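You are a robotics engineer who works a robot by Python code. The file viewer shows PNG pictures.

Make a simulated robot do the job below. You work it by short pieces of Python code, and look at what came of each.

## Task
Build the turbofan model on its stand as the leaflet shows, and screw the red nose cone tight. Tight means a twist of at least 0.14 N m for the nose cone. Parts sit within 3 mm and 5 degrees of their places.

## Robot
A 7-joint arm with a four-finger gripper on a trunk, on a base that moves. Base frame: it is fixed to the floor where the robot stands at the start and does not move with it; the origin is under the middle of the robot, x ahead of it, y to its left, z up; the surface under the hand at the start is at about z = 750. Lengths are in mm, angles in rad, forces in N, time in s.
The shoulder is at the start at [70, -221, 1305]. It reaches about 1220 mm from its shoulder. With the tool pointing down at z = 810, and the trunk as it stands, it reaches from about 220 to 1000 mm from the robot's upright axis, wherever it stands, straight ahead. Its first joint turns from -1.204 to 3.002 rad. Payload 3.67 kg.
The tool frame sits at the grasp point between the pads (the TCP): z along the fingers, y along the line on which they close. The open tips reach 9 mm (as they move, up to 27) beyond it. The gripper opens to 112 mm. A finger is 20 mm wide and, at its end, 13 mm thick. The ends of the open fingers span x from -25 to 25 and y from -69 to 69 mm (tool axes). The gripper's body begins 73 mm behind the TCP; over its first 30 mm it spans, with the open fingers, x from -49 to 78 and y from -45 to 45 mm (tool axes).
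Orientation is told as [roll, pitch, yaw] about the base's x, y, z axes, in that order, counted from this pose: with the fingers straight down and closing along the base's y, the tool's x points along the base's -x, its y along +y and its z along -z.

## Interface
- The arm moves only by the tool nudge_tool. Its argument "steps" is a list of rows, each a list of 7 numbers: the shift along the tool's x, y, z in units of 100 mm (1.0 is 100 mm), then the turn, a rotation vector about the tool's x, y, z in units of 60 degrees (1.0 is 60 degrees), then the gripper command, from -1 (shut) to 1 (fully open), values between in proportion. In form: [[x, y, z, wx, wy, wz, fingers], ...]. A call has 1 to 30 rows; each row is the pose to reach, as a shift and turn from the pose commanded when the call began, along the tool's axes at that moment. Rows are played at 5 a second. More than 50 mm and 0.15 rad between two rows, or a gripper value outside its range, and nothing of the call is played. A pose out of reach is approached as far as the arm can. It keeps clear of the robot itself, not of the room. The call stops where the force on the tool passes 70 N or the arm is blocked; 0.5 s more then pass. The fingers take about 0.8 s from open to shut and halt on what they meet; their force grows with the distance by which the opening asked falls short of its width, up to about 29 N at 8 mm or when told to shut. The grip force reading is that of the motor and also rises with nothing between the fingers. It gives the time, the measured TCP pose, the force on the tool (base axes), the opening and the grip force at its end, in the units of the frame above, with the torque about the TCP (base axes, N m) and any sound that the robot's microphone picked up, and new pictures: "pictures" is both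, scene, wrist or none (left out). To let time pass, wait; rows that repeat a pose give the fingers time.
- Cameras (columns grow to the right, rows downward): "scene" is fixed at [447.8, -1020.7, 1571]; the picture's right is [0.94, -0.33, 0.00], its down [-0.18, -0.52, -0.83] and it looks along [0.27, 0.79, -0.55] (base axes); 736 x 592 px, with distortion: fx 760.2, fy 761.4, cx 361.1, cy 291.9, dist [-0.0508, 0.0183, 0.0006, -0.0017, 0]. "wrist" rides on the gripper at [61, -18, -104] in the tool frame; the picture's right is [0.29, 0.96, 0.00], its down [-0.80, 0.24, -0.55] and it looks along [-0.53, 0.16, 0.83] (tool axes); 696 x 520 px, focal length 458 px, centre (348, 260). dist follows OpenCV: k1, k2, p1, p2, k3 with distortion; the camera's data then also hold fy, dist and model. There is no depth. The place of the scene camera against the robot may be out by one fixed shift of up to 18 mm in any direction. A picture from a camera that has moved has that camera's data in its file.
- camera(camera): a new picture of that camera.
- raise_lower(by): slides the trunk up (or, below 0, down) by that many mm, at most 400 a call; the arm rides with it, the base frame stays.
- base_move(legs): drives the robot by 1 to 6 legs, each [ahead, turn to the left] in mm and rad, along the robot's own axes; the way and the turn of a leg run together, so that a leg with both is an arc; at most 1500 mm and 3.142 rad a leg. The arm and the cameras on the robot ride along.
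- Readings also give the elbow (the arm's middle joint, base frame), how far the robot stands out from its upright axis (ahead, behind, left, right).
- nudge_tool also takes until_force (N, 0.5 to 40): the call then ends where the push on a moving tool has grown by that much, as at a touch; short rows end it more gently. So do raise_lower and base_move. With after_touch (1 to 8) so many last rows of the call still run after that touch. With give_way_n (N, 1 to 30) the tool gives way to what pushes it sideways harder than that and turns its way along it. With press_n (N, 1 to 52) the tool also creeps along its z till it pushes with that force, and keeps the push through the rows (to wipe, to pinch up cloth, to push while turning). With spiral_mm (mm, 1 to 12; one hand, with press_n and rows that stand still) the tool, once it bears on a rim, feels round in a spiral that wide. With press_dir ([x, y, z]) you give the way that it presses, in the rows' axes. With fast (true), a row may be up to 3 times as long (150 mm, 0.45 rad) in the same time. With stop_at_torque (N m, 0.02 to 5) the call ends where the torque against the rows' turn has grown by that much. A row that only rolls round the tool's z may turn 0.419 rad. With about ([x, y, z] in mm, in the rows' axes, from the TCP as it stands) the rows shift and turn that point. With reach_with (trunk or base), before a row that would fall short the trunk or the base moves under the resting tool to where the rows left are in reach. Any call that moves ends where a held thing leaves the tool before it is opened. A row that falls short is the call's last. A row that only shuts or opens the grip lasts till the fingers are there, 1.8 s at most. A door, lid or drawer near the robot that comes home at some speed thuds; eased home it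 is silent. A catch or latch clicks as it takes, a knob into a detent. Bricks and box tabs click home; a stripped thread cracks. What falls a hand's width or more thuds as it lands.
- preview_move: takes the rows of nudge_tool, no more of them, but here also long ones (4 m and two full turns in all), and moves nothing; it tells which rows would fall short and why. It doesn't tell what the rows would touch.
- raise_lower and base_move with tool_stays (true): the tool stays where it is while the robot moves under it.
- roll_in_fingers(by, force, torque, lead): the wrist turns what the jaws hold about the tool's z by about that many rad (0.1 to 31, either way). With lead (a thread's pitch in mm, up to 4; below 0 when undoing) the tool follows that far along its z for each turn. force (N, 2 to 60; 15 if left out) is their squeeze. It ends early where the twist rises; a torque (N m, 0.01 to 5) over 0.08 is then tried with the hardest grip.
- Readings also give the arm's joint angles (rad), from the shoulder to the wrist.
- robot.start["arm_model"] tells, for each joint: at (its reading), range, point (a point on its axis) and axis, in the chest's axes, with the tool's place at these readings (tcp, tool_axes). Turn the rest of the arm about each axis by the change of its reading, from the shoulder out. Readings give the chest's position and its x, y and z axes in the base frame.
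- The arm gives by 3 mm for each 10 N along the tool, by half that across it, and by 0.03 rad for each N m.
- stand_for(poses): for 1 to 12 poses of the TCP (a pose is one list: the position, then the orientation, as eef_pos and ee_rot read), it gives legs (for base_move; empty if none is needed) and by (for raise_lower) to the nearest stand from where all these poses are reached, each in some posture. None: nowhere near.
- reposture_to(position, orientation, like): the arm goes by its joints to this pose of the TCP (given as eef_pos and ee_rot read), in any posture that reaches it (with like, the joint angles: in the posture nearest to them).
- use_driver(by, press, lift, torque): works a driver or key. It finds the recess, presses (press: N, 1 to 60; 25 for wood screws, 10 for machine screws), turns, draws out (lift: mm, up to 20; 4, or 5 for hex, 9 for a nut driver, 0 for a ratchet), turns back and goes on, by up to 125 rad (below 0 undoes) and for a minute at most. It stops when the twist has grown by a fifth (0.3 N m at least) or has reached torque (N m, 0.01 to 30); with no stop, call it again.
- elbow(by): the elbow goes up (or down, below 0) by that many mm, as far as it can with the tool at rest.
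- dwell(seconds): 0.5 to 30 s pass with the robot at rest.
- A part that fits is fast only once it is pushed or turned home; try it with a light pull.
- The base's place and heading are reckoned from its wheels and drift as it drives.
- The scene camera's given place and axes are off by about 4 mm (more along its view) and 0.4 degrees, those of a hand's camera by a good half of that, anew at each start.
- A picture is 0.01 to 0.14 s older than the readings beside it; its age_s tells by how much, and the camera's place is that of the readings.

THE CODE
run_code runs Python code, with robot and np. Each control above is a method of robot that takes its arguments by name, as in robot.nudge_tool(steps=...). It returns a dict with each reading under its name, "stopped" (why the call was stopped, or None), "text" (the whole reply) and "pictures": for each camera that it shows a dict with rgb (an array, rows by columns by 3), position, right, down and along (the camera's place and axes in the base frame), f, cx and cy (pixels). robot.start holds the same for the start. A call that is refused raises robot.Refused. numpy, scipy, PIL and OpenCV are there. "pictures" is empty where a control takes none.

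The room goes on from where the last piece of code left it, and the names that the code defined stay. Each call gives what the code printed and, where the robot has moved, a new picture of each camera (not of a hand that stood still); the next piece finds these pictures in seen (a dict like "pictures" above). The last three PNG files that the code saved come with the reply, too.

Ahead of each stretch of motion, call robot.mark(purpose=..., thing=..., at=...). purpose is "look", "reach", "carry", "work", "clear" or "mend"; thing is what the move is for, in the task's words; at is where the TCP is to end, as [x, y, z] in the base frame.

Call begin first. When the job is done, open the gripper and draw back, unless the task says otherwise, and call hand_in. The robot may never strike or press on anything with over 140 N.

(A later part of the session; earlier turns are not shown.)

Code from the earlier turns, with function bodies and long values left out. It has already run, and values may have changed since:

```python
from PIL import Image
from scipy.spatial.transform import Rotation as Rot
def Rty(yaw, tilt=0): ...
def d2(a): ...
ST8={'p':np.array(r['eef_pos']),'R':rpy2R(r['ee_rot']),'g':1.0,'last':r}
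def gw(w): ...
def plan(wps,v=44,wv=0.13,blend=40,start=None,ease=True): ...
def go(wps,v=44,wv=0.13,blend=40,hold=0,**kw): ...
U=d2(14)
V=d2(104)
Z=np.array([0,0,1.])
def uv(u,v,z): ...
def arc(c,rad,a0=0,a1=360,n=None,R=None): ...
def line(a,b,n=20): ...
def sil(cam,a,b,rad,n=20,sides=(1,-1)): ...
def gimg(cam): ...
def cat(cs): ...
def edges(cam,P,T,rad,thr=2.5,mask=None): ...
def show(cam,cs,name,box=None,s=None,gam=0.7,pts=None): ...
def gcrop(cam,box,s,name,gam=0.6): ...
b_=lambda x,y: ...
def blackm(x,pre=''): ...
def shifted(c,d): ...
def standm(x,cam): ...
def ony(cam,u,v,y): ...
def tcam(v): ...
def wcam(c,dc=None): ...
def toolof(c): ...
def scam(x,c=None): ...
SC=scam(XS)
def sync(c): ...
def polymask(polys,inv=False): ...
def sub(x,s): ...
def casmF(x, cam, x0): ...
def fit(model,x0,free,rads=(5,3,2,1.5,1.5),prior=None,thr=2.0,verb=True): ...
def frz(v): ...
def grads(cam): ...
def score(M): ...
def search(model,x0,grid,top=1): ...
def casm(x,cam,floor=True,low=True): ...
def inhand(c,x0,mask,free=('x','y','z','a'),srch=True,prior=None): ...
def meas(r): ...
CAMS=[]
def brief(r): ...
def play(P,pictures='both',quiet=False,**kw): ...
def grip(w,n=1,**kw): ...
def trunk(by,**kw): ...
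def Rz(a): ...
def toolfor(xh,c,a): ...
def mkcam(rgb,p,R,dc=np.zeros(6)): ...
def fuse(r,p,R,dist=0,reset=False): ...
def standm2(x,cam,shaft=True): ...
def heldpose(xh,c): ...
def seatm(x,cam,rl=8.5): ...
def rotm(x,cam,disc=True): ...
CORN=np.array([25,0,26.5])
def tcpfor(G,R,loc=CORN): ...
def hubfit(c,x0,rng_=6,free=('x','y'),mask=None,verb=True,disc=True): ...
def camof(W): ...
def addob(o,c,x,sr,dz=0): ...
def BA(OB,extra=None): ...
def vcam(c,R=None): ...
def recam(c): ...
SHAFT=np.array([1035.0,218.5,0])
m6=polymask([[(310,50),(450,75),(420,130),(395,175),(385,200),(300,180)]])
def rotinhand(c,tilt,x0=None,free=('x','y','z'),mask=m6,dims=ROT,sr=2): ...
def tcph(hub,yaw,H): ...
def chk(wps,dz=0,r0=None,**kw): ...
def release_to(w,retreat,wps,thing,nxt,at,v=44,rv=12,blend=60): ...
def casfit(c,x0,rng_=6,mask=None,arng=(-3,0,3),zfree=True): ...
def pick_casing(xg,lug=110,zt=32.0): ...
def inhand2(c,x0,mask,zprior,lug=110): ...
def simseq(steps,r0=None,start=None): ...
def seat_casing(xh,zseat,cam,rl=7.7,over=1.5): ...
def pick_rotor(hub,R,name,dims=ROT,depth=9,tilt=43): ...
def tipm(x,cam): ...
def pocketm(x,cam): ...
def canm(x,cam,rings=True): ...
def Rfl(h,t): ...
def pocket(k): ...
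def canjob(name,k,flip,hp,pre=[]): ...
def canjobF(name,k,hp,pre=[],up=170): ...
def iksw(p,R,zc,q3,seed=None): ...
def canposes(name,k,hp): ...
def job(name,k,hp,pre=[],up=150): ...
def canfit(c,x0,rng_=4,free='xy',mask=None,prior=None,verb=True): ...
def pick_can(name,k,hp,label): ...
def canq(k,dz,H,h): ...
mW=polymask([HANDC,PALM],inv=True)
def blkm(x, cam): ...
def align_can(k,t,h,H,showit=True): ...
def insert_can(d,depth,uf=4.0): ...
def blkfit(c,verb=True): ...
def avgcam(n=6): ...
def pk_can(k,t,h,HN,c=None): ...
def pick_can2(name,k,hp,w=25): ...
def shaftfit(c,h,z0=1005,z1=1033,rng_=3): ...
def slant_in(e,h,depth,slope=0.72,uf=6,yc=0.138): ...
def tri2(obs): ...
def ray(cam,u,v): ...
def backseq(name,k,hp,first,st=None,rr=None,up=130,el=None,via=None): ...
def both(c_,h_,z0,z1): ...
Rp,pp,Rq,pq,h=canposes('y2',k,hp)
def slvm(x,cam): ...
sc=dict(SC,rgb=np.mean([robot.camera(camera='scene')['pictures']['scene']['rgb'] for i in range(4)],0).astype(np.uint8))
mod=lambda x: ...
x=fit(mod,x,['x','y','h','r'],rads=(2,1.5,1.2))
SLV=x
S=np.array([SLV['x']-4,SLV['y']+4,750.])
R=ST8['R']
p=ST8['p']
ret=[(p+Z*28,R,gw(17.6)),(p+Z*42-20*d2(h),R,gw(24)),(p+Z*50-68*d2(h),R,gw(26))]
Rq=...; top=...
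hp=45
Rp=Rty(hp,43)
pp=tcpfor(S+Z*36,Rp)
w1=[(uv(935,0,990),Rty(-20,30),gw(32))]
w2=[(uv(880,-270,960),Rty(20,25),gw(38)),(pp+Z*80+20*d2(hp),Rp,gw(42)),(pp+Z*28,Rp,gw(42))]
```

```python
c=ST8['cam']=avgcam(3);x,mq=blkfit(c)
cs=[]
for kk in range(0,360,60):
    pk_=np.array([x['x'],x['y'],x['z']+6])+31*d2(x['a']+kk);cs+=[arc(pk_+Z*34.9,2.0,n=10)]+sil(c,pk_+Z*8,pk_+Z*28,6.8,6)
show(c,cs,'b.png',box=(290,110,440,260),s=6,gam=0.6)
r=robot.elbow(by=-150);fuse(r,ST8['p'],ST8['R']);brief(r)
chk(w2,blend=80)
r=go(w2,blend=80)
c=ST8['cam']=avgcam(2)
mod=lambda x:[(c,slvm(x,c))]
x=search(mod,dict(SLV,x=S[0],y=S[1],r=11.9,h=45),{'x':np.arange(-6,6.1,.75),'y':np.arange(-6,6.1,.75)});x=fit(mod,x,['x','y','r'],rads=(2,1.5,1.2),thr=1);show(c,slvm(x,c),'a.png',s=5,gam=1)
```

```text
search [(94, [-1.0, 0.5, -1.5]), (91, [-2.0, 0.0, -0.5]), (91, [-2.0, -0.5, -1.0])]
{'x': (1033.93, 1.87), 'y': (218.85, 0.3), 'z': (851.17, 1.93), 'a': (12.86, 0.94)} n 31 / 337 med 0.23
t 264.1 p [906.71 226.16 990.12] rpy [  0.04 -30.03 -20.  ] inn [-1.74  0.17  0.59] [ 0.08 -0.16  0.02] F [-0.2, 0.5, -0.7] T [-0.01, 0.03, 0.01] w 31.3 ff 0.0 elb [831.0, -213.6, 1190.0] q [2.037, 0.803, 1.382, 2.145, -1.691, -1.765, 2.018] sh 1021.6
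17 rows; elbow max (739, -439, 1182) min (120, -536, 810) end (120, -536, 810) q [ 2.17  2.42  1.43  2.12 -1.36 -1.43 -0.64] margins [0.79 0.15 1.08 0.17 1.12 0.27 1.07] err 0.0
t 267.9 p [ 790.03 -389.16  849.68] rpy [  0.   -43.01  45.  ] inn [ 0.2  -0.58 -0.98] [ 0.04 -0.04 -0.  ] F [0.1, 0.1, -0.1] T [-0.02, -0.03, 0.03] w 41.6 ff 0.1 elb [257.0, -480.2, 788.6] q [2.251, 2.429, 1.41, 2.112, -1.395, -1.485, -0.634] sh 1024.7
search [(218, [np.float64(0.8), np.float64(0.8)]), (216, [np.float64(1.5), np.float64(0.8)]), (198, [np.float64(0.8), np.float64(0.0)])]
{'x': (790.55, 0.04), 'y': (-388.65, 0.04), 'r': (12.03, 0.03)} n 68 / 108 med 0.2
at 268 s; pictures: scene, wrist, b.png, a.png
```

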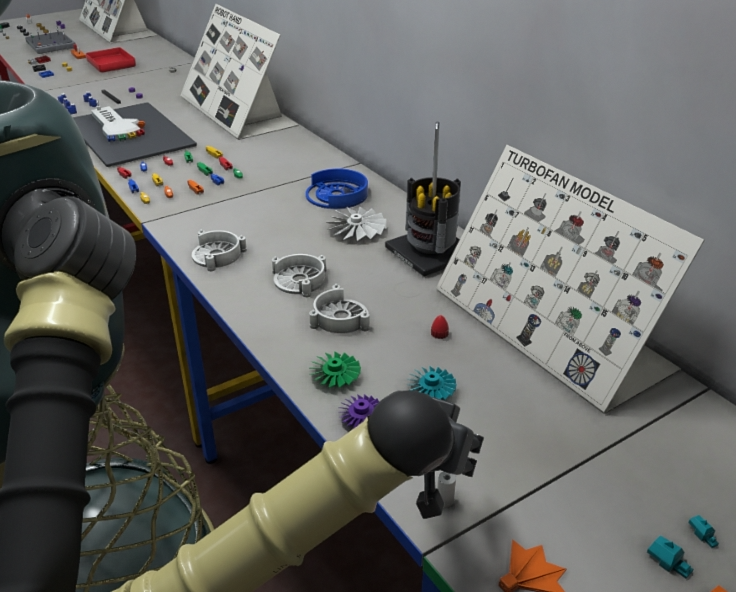

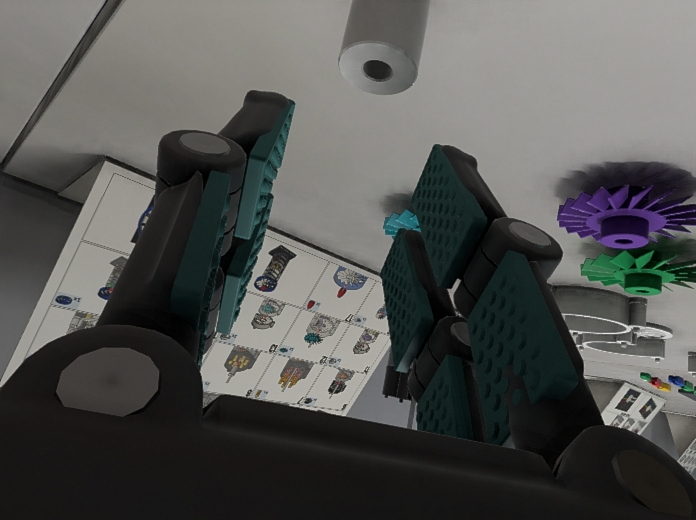

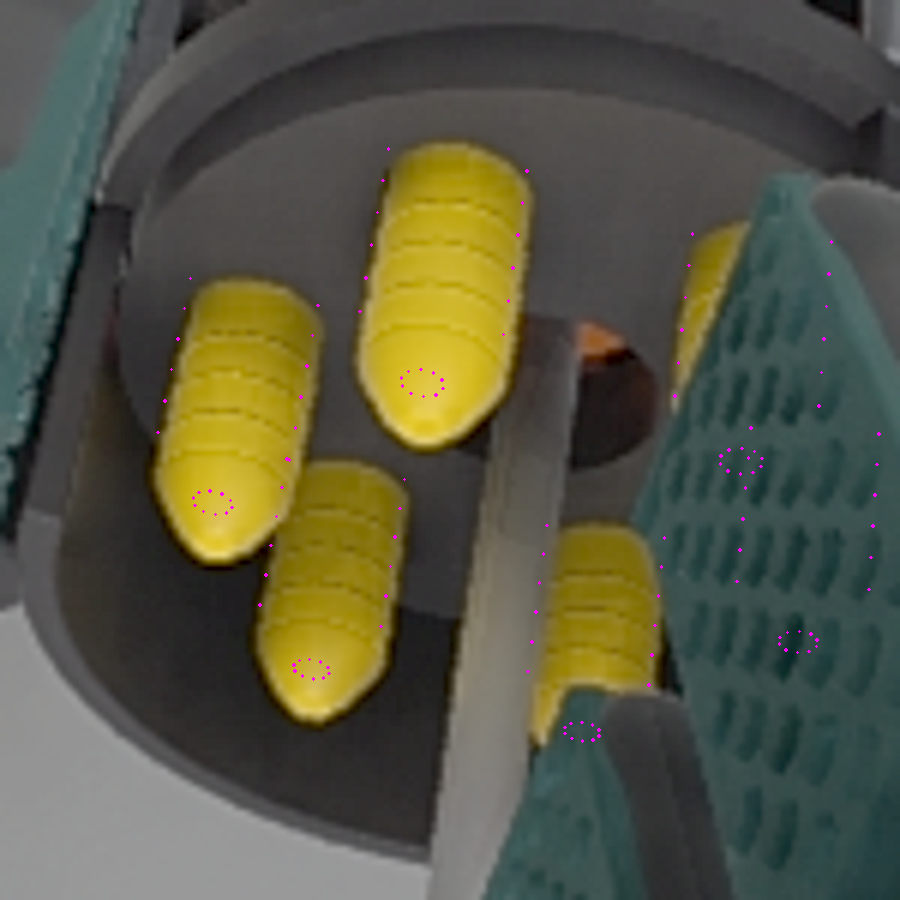

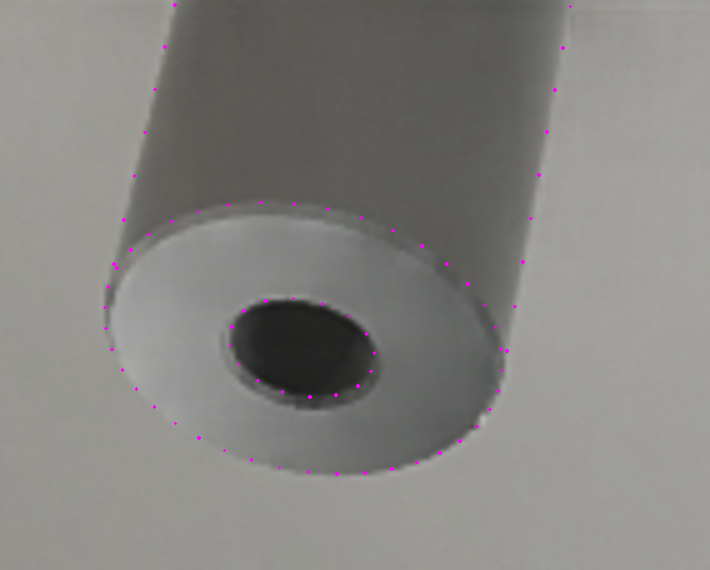

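```python
S=np.array([x['x'],x['y'],750.]);SLV.update(r=12.0,h=45)
pG=tcpfor(S+Z*33,Rp);print(pG)
r=go([(pG+Z*18,Rp,gw(40)),(pG,Rp,gw(36))],v=5,blend=5,until_force=3)
def slvhand(c,x0=None,free='xyz',mask=None,prior=None,sr=2):
    cv=vcam(c,Rty(0,43));mod=lambda x:[(cv,slvm(x,cv))+(() if mask is None else (mask,))]
    x=search(mod,x0,{'x':np.arange(-sr,sr+.1,.5),'y':np.arange(-sr,sr+.1,.5),'z':[-1,-.5,0,.5,1]}) if sr else x0
    x=fit(mod,x,list(free),rads=(2,1.5,1.2),thr=1,prior=prior);show(cv,slvm(x,cv),'a.png',box=(280,0,470,190),s=5,gam=0.9);return x
ST8['cam']=avgcam(3);want=Rty(0,43)@CORN-Z*33;print(want,750-ST8['p'][2])
x=slvhand(ST8['cam'],dict(SLV,x=want[0],y=0,z=want[2]))
# cans check
c=[q for q in CAMS if abs(q['p'][2]-990)<2 and abs(q['p'][0]-907)<2][0]
mW0=mW;mW=np.ones_like(mW);mW[100:,:305]=0;mW[135:,395:]=0
xb,mq=blkfit(c);mW=mW0;cs=[]
for kk in range(0,360,60):
    pk_=np.array([xb['x'],xb['y'],xb['z']+6])+31*d2(xb['a']+kk);cs+=[arc(pk_+Z*34.9,2.0,n=10)]+sil(c,pk_+Z*8,pk_+Z*28,6.8,6)
show(c,cs+mq(xb)[0][1],'b.png',box=(290,110,440,260),s=6,gam=0.6)
```

```text
[ 790.7  -388.5   819.43]
t 270.0 p [ 790.99 -388.27  819.56] rpy [  0.05 -43.02  44.98] inn [0.64 0.5  0.28] [0.28 0.11 0.12] F [0.3, -0.3, -0.1] T [0.01, 0.02, 0.0] w 36.4 ff 0.0 elb [252.2, -474.9, 778.0] q [2.255, 2.452, 1.36, 2.105, -1.421, -1.456, -0.667] sh 1023.3
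[ -0.21   0.   -69.43] -69.5607058533484
search [(262, [np.float64(-2.0), 0.0, np.float64(0.5)]), (261, [np.float64(1.5), 0.5, np.float64(-1.0)]), (257, [np.float64(0.0), 0.5, np.float64(-0.5)])]
{'x': (-1.76, 0.21), 'y': (0.25, 0.04), 'z': (-69.17, 0.12)} n 89 / 108 med 0.37
search [(388, [1.5, 1.0, 1.5]), (387, [2.0, 0.0, 1.0]), (387, [1.5, 1.0, 1.0])]
{'x': (1037.35, 0.2), 'y': (218.76, 0.08), 'z': (853.76, 0.17), 'a': (12.84, 0.16)} n 143 / 337 med 0.15
at 270 s; pictures: scene, wrist, a.png, b.png
```

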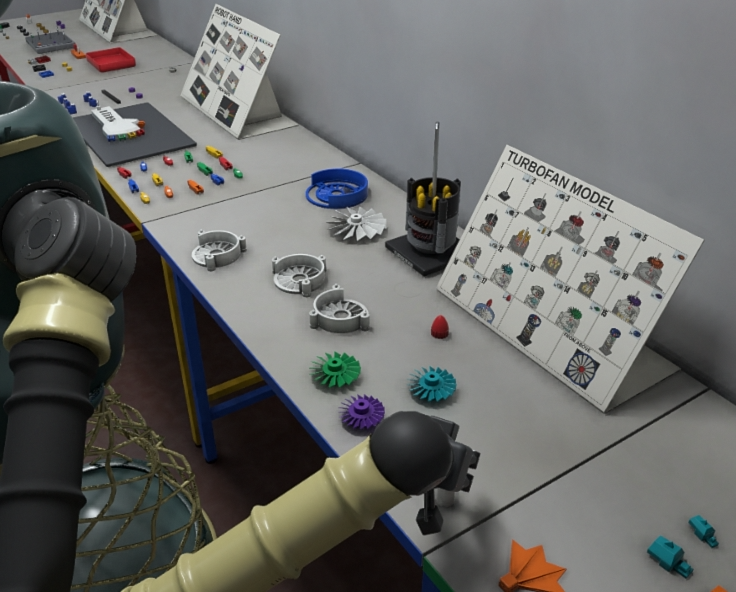

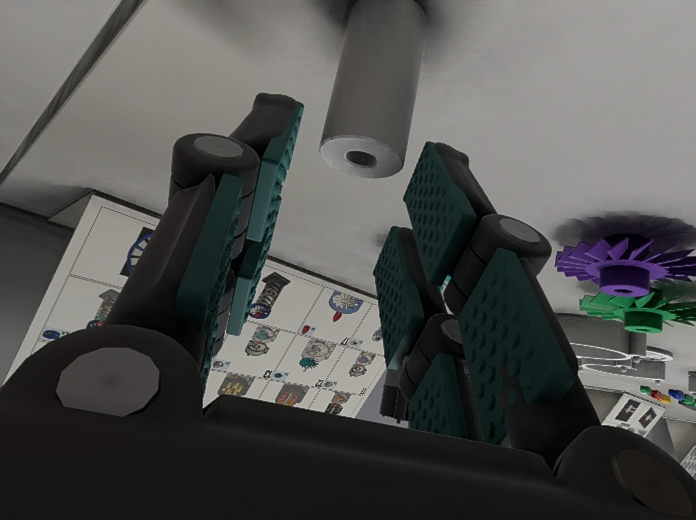

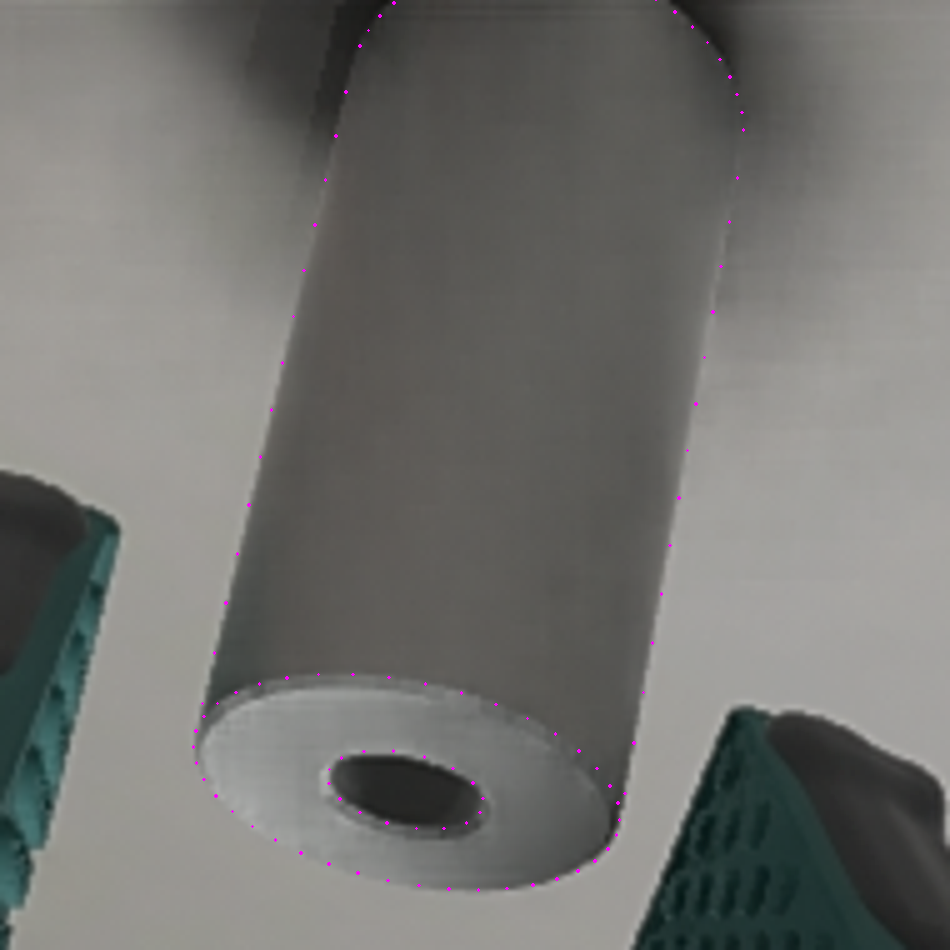

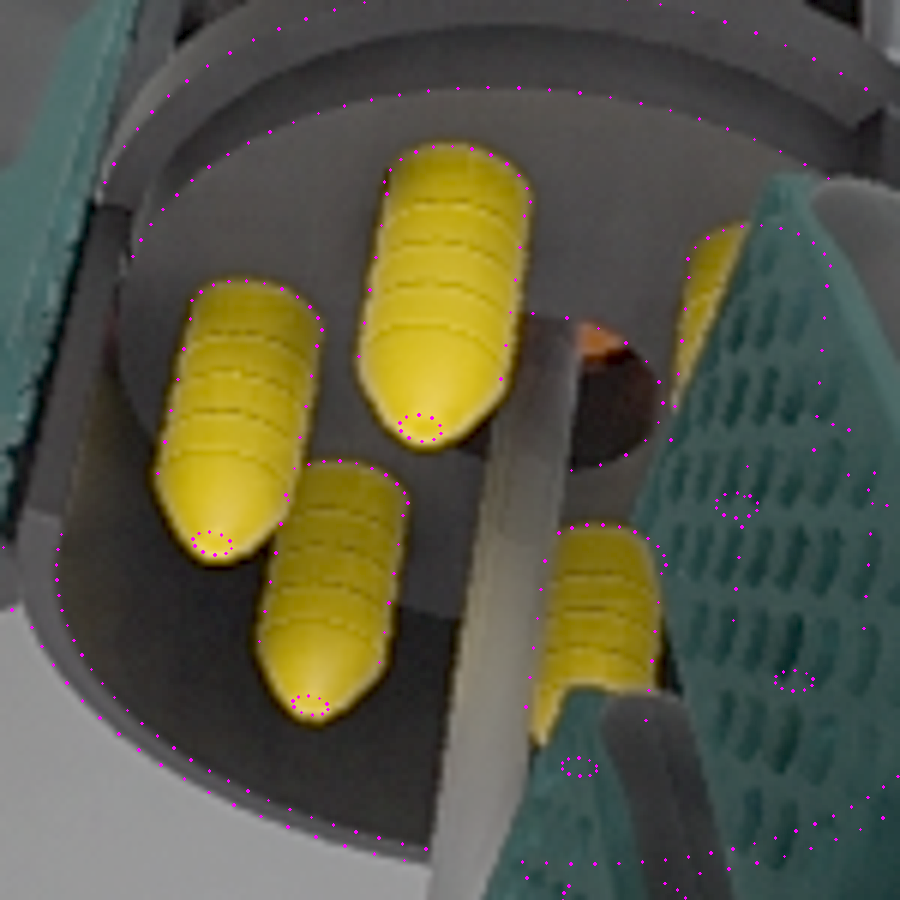

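```python
def slvm(x,cam):
    Rp=Rot.from_rotvec(np.radians([x.get('rx',0),x.get('ry',0),0])).as_matrix();ch=x.get('ch',0.5)
    c=np.array([x['x'],x['y'],x['z']]);w=Rp.T@(cam['position']-c);aw=np.degrees(np.arctan2(w[1],w[0]))
    cs=sil({'position':w},Z*2,Z*(x['h']-2),x['r'],20)+[arc(Z*ch,x['r'],aw-75,aw+75,24),arc(Z*x['h'],x['r']-ch,aw-60,aw+60,20),arc(Z*x['h'],x['r']-ch,aw+120,aw+240,20),arc(Z*x['h'],x['rb']+ch,aw-60,aw+60,10),arc(Z*(x['h']-ch),x['rb'],aw+120,aw+240,10)]
    return [(P@Rp.T+c,T@Rp.T) for P,T in cs]
SLV.update(r=12.0,h=45,rb=4.4,ch=0.5)
x=slvhand(ST8['cam'],dict(SLV,x=-1,y=0.25,z=-69.2),sr=1.5)
y=slvhand(ST8['cam'],x,['x','y','z','ch','rb'],sr=0)
y=slvhand(ST8['cam'],dict(x,z=-69.2),['x','y','r','h','rb'],sr=0)
r=grip(None)
ST8['cam']=avgcam(3)
x=slvhand(ST8['cam'],x,sr=1.5,mask=m6)
y=slvhand(ST8['cam'],dict(x,rx=0),['x','y','z','rx'],sr=0,mask=m6)
```

```text
search [(318, [-1.0, 0.0, 0.5]), (308, [-1.5, 0.0, 1.0]), (307, [1.0, 0.5, -0.5])]
{'x': (-1.03, 0.22), 'y': (0.37, 0.04), 'z': (-69.13, 0.11)} n 101 / 124 med 0.21
{'x': (-1.13, 0.24), 'y': (0.36, 0.04), 'z': (-69.08, 0.13), 'ch': (0.49, 0.03), 'rb': (4.24, 0.05)} n 102 / 124 med 0.17
{'x': (-0.3, 0.14), 'y': (0.48, 0.04), 'r': (12.07, 0.03), 'h': (44.7, 0.07), 'rb': (4.27, 0.05)} n 105 / 124 med 0.18
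t 270.7 p [ 791.   -388.09  819.58] rpy [  0.1  -43.03  44.96] inn [0.05 0.52 0.06] [0.26 0.16 0.14] F [-0.2, -0.1, -0.2] T [-0.01, 0.04, 0.0] w 23.2 ff 29.0 elb [250.5, -476.8, 778.0] q [2.253, 2.454, 1.36, 2.107, -1.421, -1.456, -0.665] sh 1023.3
   > mean force: [-0.07, -0.08, 0.32]
search [(252, [0.5, 0.0, 0.0]), (245, [-0.5, 0.0, 0.5]), (244, [1.5, 0.0, -0.5])]
{'x': (-1.13, 0.25), 'y': (0.3, 0.04), 'z': (-68.77, 0.13)} n 85 / 124 med 0.16
{'x': (-1.15, 0.25), 'y': (0.16, 0.09), 'z': (-68.77, 0.13), 'rx': (-0.28, 0.15)} n 87 / 124 med 0.17
at 271 s; pictures: scene, wrist, a.png
```

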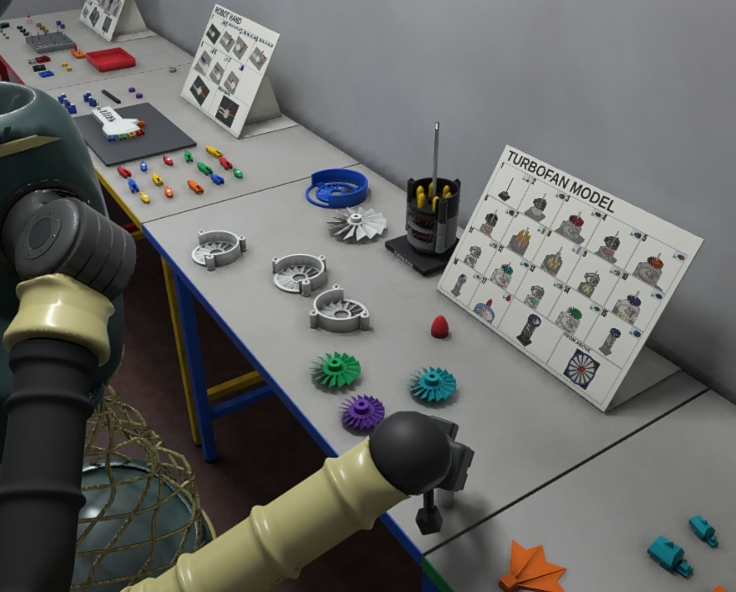

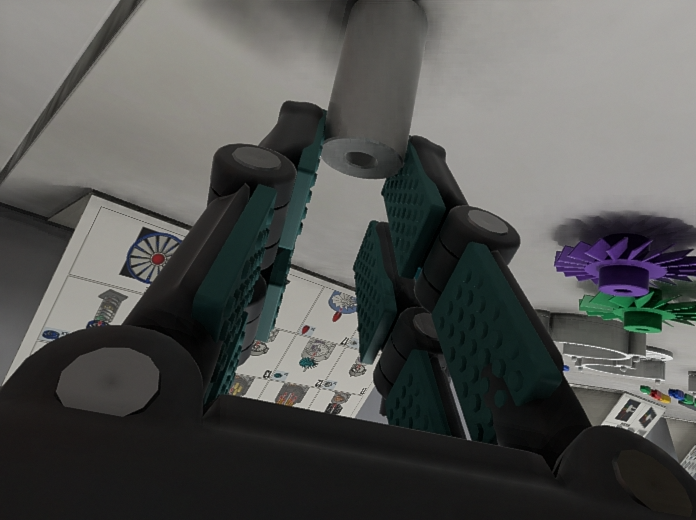

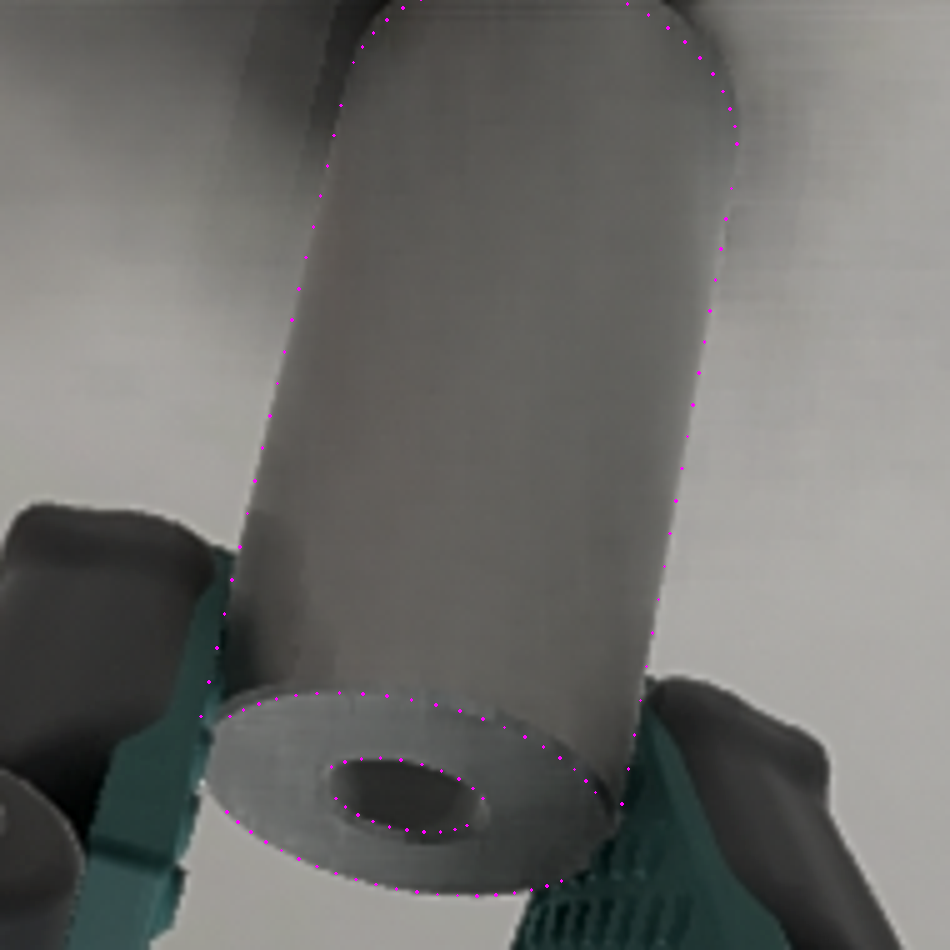

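```python
c0,c1=CAMS[-2],ST8['cam']
for c_ in (c0,c1):
    cv=vcam(c_,Rty(0,43));mod=lambda x:[(cv,slvm(x,cv),m6)]
    y=fit(mod,dict(x,x=-1.5,y=0.3,z=-69.3,ry=0.5,rx=0),['x','y','z','ry','rx'],rads=(3,2,1.5,1.2),thr=1,prior={'z':(-69.2,0.1)})
    show(cv,slvm(y,cv),'a.png' if c_ is c0 else 'b.png',box=(280,0,470,190),s=5,gam=0.9)
im=np.concatenate([c0['rgb'][0:40,330:440],c1['rgb'][0:40,330:440]],0)
Image.fromarray(im).resize((1100,800),Image.BICUBIC).point(lambda v:int(255*(v/255)**0.7)).save('c.png')
```

```text
{'x': (-0.9, 0.22), 'y': (0.27, 0.08), 'z': (-69.2, 0.08), 'ry': (0.06, 0.16), 'rx': (-0.2, 0.13)} n 88 / 124 med 0.17
{'x': (-0.62, 0.35), 'y': (0.22, 0.1), 'z': (-68.95, 0.14), 'ry': (-0.24, 0.16), 'rx': (-0.27, 0.14)} n 87 / 124 med 0.19
at 271 s; pictures: a.png, b.png, c.png
```

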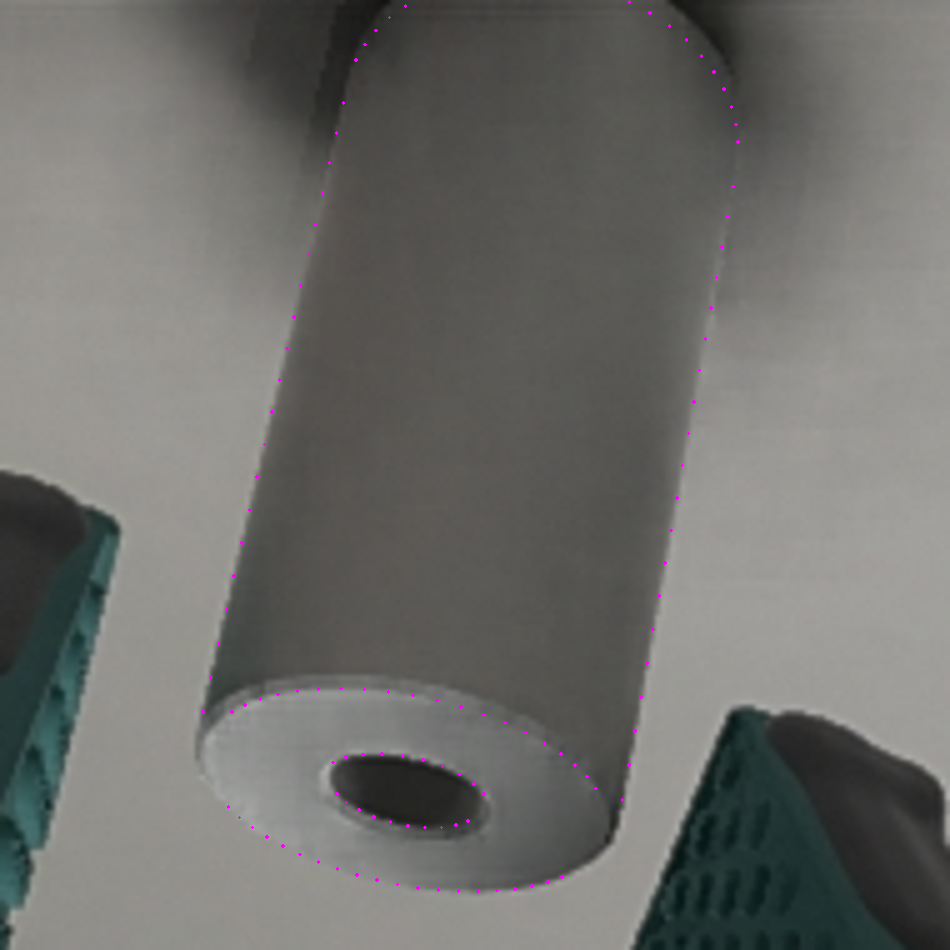

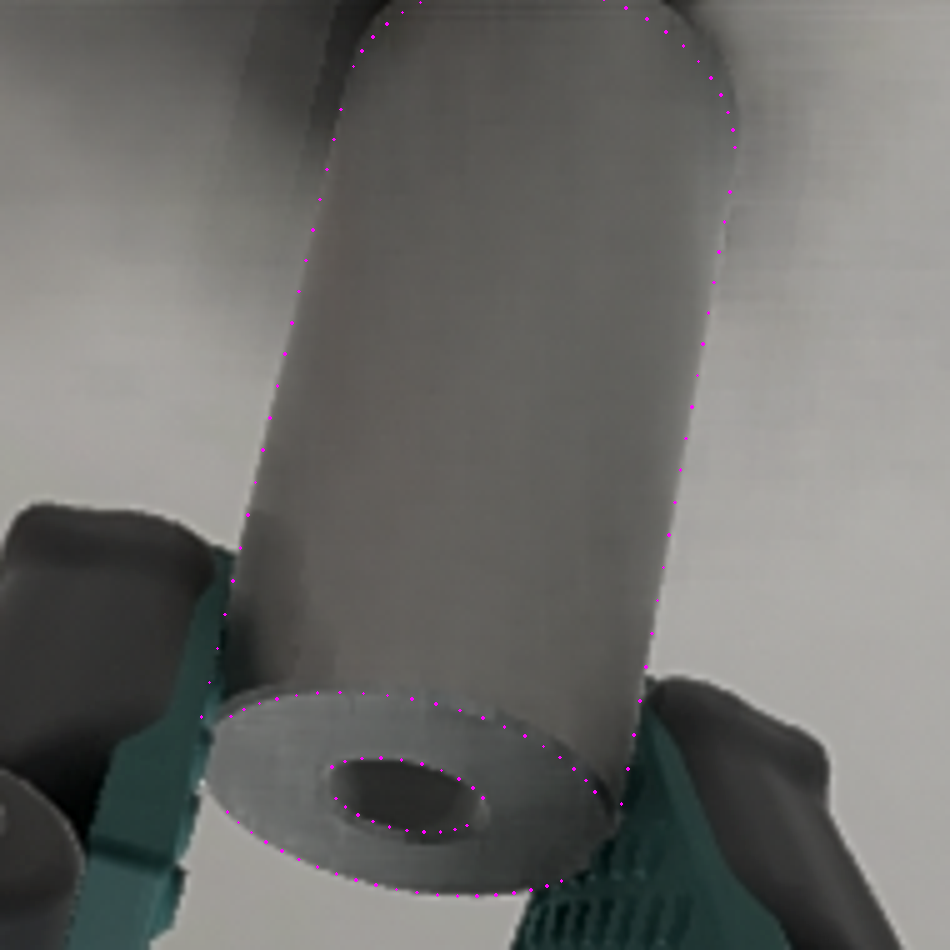

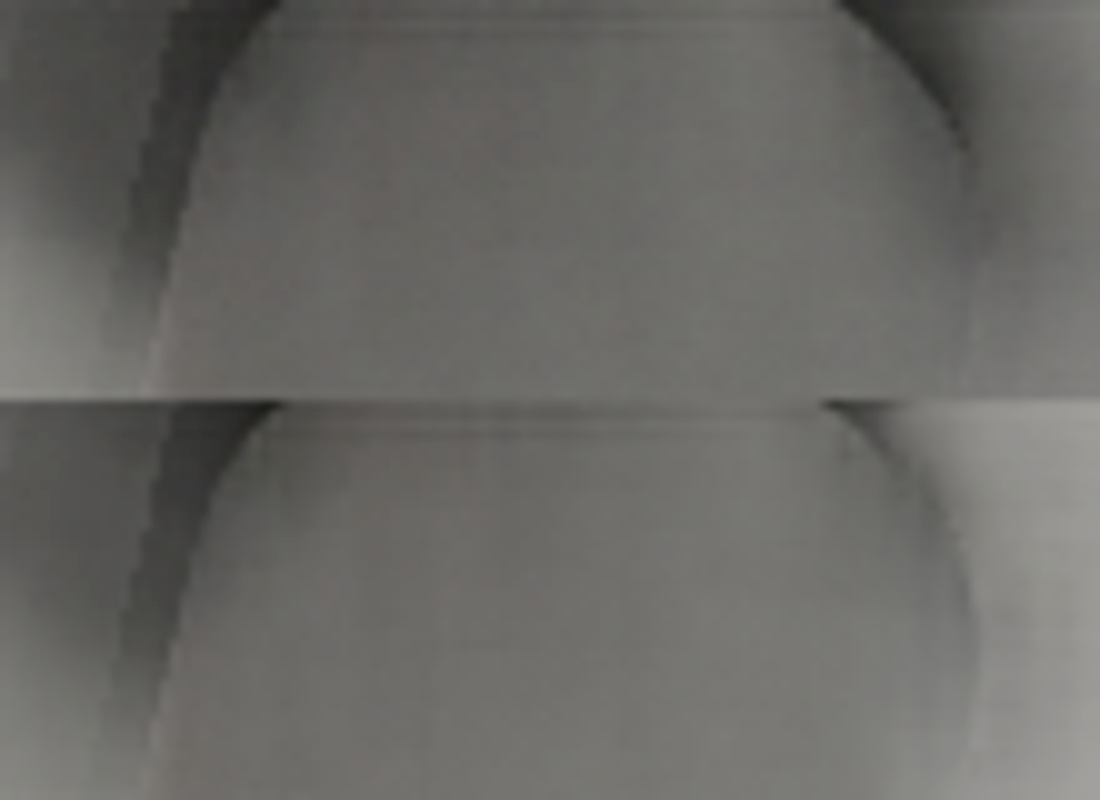

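```python
HS=np.array([-1.7,0.2,-68.6]);Rq=Rty(13,43);SH=SHAFT+np.array([-0.1,0.3,0])
top=tcph(SH+Z*1046,13,HS);print(top)
robot.mark(purpose="carry",thing="white sleeve",at=tcph(SH+Z*853.3,13,HS).tolist())
trunk(150)
wps=[(uv(880,-300,1120),Rty(35,35),None),(top-45*U+Z*14,Rq,None),(top+Z*4,Rq,None)]
chk(wps,blend=70)
P=plan(wps,blend=70);P+=plan([(top-Z*4,Rq,None)],v=4,start=P[-1],ease=False)
r=play(P)
ST8['cam']=avgcam(3)
y=slvhand(ST8['cam'],dict(x,rx=0),['x','y','z','rx'],sr=0,mask=m6)
```

```text
[1036.6   218.99 1114.6 ]
t 273.0 p [ 791.1  -388.33  969.11] rpy [  0.14 -43.04  44.95] inn [ 0.27 -0.65 -1.3 ] [0.23 0.09 0.09] F [-0.4, -0.6, -0.8] T [0.01, -0.03, 0.02] w 23.2 ff 29.2 elb [247.3, -473.8, 927.4] q [2.26, 2.456, 1.356, 2.105, -1.424, -1.457, -0.667] sh 1174.4
18 rows; elbow max (707, -479, 1320) min (135, -529, 934) end (713, -474, 1319) q [ 2.07  0.95  1.2   2.08 -2.05 -1.28  1.4 ] margins [0.71 0.14 1.21 0.19 0.81 0.57 1.58] err 0.0
t 277.4 p [1037.68  218.9  1110.  ] rpy [ -0.01 -43.    13.02] inn [ 1.38 -0.11 -0.76] [-0.05 -0.01  0.1 ] F [-1.0, 0.4, -0.1] T [0.0, 0.0, 0.02] w 23.2 ff 29.3 elb [801.6, -286.9, 1326.9] q [2.094, 0.944, 1.147, 2.087, -2.053, -1.244, 1.414] sh 1174.3
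{'x': (-1.41, 0.27), 'y': (0.3, 0.09), 'z': (-68.64, 0.14), 'rx': (-0.04, 0.14)} n 85 / 124 med 0.19
at 277 s; pictures: scene, wrist, a.png
```

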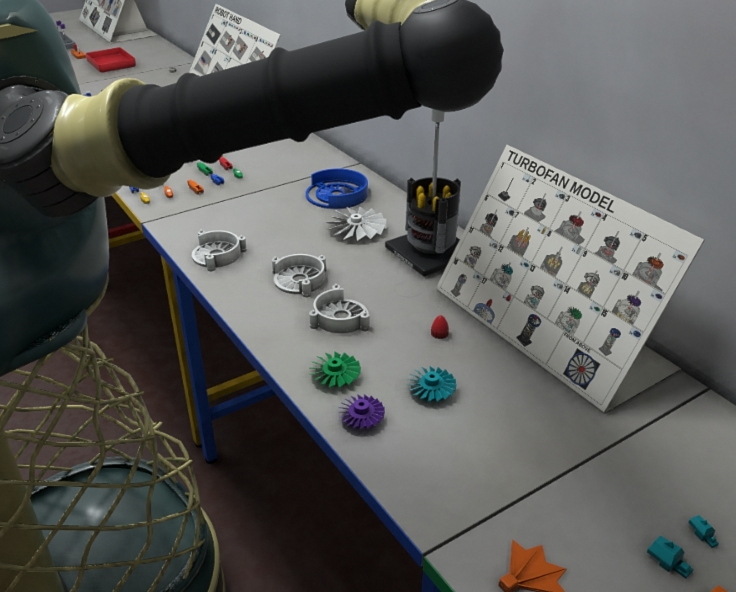

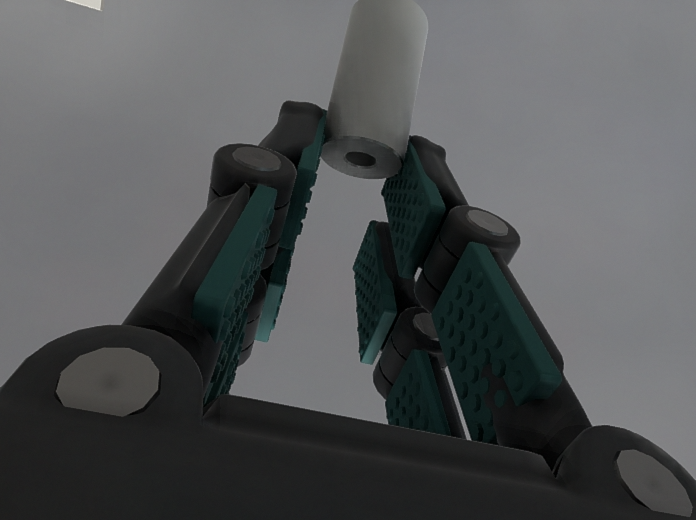

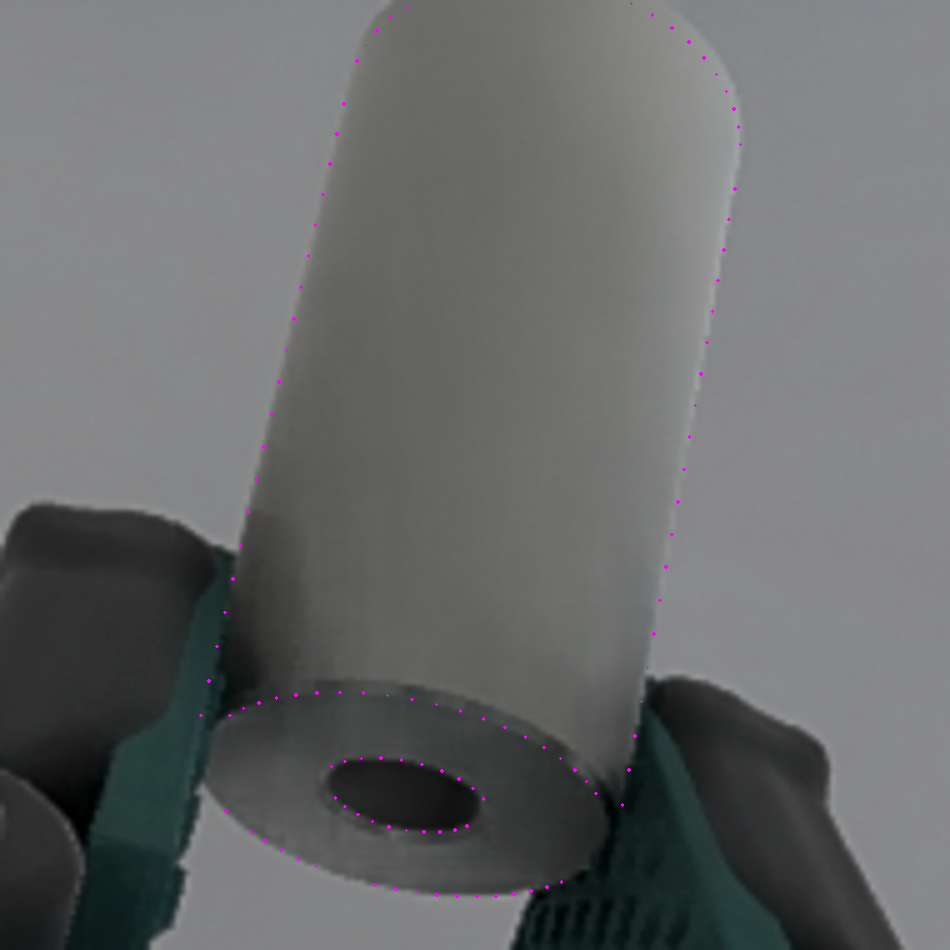

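```python
def avgscene(n=8): return dict(SC,rgb=np.mean([robot.camera(camera='scene')['pictures']['scene']['rgb'] for i in range(n)],0).round().astype(np.uint8))
sc=avgscene()
vd=(SHAFT-np.array(SC['position']))*[1,1,0];vd/=np.linalg.norm(vd);lat=np.cross(vd,Z);print(lat)
def latfit(sc,z0,z1,r0,n=12):
    mod=lambda x:[(sc,sil(sc,SHAFT+lat*x['s']+Z*z0,SHAFT+lat*x['s']+Z*z1,x['r'],n))]
    x=search(mod,dict(s=0,r=r0),{'s':np.arange(-8,8.1,.5)});x=fit(mod,x,['s','r'],rads=(2,1.5,1.2),thr=1);return x,mod(x)[0][1]
a1,c1_=latfit(sc,990,1024,4);a3,c3_=latfit(sc,930,980,4);a2,c2_=latfit(sc,1045,1056,12)
show(sc,c1_+c2_,'a.png',box=(415,100,460,160),s=16,gam=1)
print('sleeve - shaft',a2['s']-a1['s'])
```

```text
[ 0.91 -0.42  0.  ]
search [(83, [-1.0]), (83, [-0.5]), (83, [0.0])]
{'s': (0.37, 0.21), 'r': (3.73, 0.21)} n 24 / 24 med 0.18
search [(83, [0.5]), (83, [1.0]), (83, [1.5])]
{'s': (0.83, 0.22), 'r': (3.77, 0.22)} n 24 / 24 med 0.17
search [(72, [1.0]), (72, [0.5]), (72, [0.0])]
{'s': (0.64, 0.17), 'r': (11.24, 0.17)} n 24 / 24 med 0.06
sleeve - shaft 0.2647356356133808
at 277 s; pictures: a.png
```

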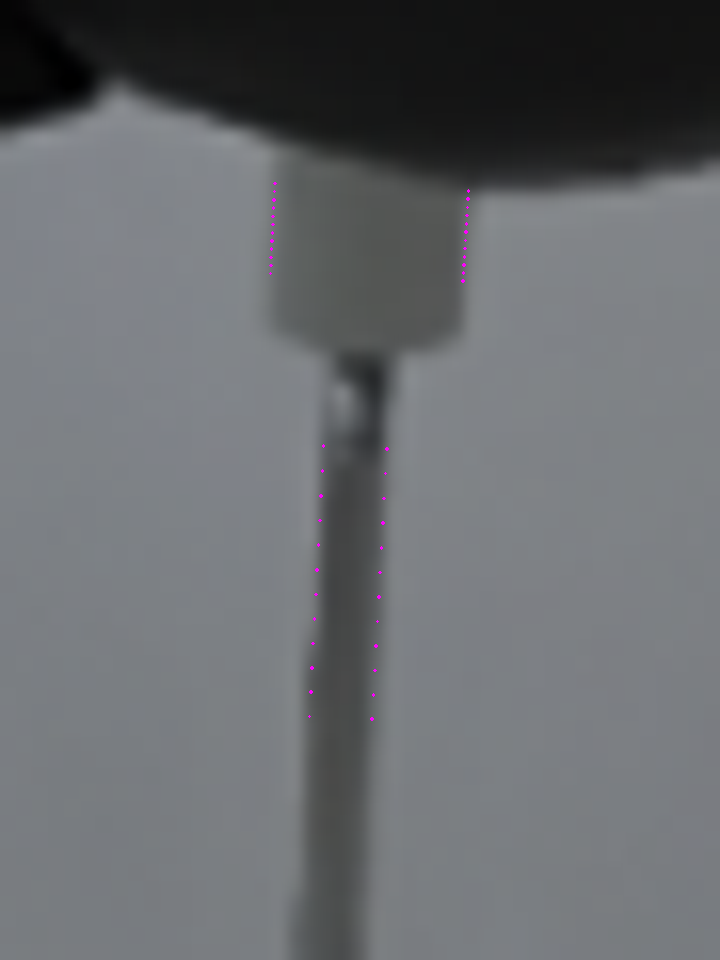

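```python
p0_=ST8['p']+np.array([-0.7,0.1,0]);zb=p0_[2]+HS[2]
P=plan([(p0_-Z*(zb-1038),Rq,None)],v=2,ease=False);P+=plan([(p0_-Z*(zb-1031),Rq,None)],v=1.8,ease=False,start=P[-1]);P+=plan([(p0_-Z*(zb-985),Rq,None)],v=5,ease=False,start=P[-1])
r=play(P,until_force=6);print('bottom z',ST8['p'][2]+HS[2])
```

```text
t 279.0 p [1036.36  220.54 1105.66] rpy [ -0.14 -43.    13.21] inn [-0.62  1.55 52.23] [-0.1  -0.02  0.11] F [-0.9, -0.4, 2.1] T [-0.03, 0.01, -0.02] w 23.2 ff 28.9 elb [805.1, -284.0, 1324.0] q [2.091, 0.941, 1.141, 2.091, -2.059, -1.241, 1.422] sh 1174.2
   > stopped in row 6: the force on the tool changed by as much as was asked; the commanded pose now lies on the row's line, as far along as the tool got
bottom z 1037.0649125968364
at 279 s; pictures: scene, wrist
```

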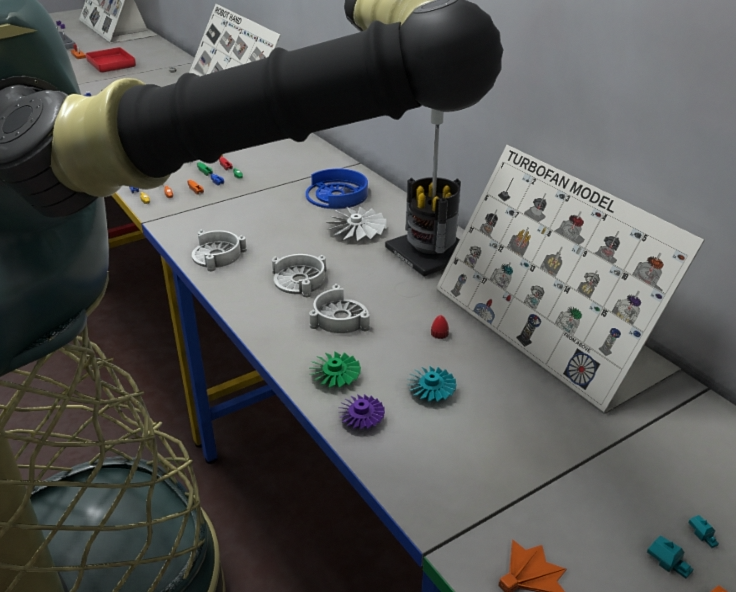

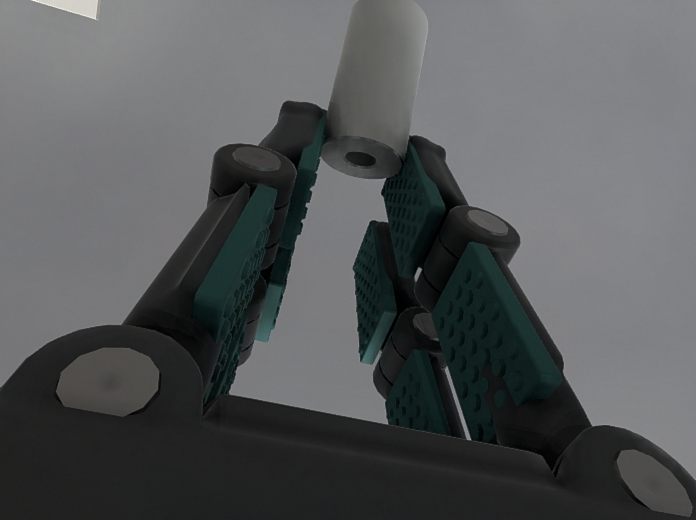

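```python
sc=avgscene();a2,c2_=latfit(sc,1040,1052,12);print('sleeve - shaft (scene lateral)',a2['s']-0.1)
pd=(ST8['R'].T@(-Z)).tolist()
robot.mark(purpose="carry",thing="white sleeve",at=tcph(SH+Z*853.3,13,HS).tolist())
pb=ST8['p'].copy()
r=robot.nudge_tool(steps=[[0,0,0,0,0,0,-1]]*3,press_n=5,press_dir=pd,spiral_mm=3,pictures='both')
fuse(r,ST8['p'],ST8['R'],reset=True);brief(r);print('moved',ST8['p']-pb,'bottom z',ST8['p'][2]+HS[2])
ST8['cam']=avgcam(2)
y=slvhand(ST8['cam'],dict(x,rx=0),['x','y','z','rx'],sr=1.5,mask=m6)
```

```text
search [(83, [-0.5]), (83, [-1.0]), (83, [-1.5])]
{'s': (-1.03, 0.16), 'r': (11.2, 0.16)} n 24 / 24 med 0.08
sleeve - shaft (scene lateral) -1.1277835328004062
t 288.0 p [1037.22  219.64 1042.06] rpy [  0.55 -43.87  12.73] inn [  0.86  -0.9  -63.81] [ 0.68 -0.74  0.  ] F [-0.4, -1.3, -0.3] T [-0.01, 0.0, 0.0] w 22.9 ff 28.7 elb [813.1, -281.8, 1304.3] q [2.026, 0.939, 1.08, 2.112, -2.19, -1.187, 1.515] sh 1174.3
   > mean force: [0.13, -0.23, 0.79]
   > the tool went since the first touch: [1.4, -0.1, -63.9]
moved [  0.85  -0.9  -63.61] bottom z 973.457592226085
search [(198, [1.0, 0.0, -0.5]), (196, [1.5, 0.5, -1.0]), (196, [1.0, 0.5, -0.5])]
{'x': (0.5, 0.32), 'y': (0.5, 0.11), 'z': (-69.57, 0.17), 'rx': (-0.03, 0.16)} n 83 / 124 med 0.24
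at 288 s; pictures: scene, wrist, a.png
```

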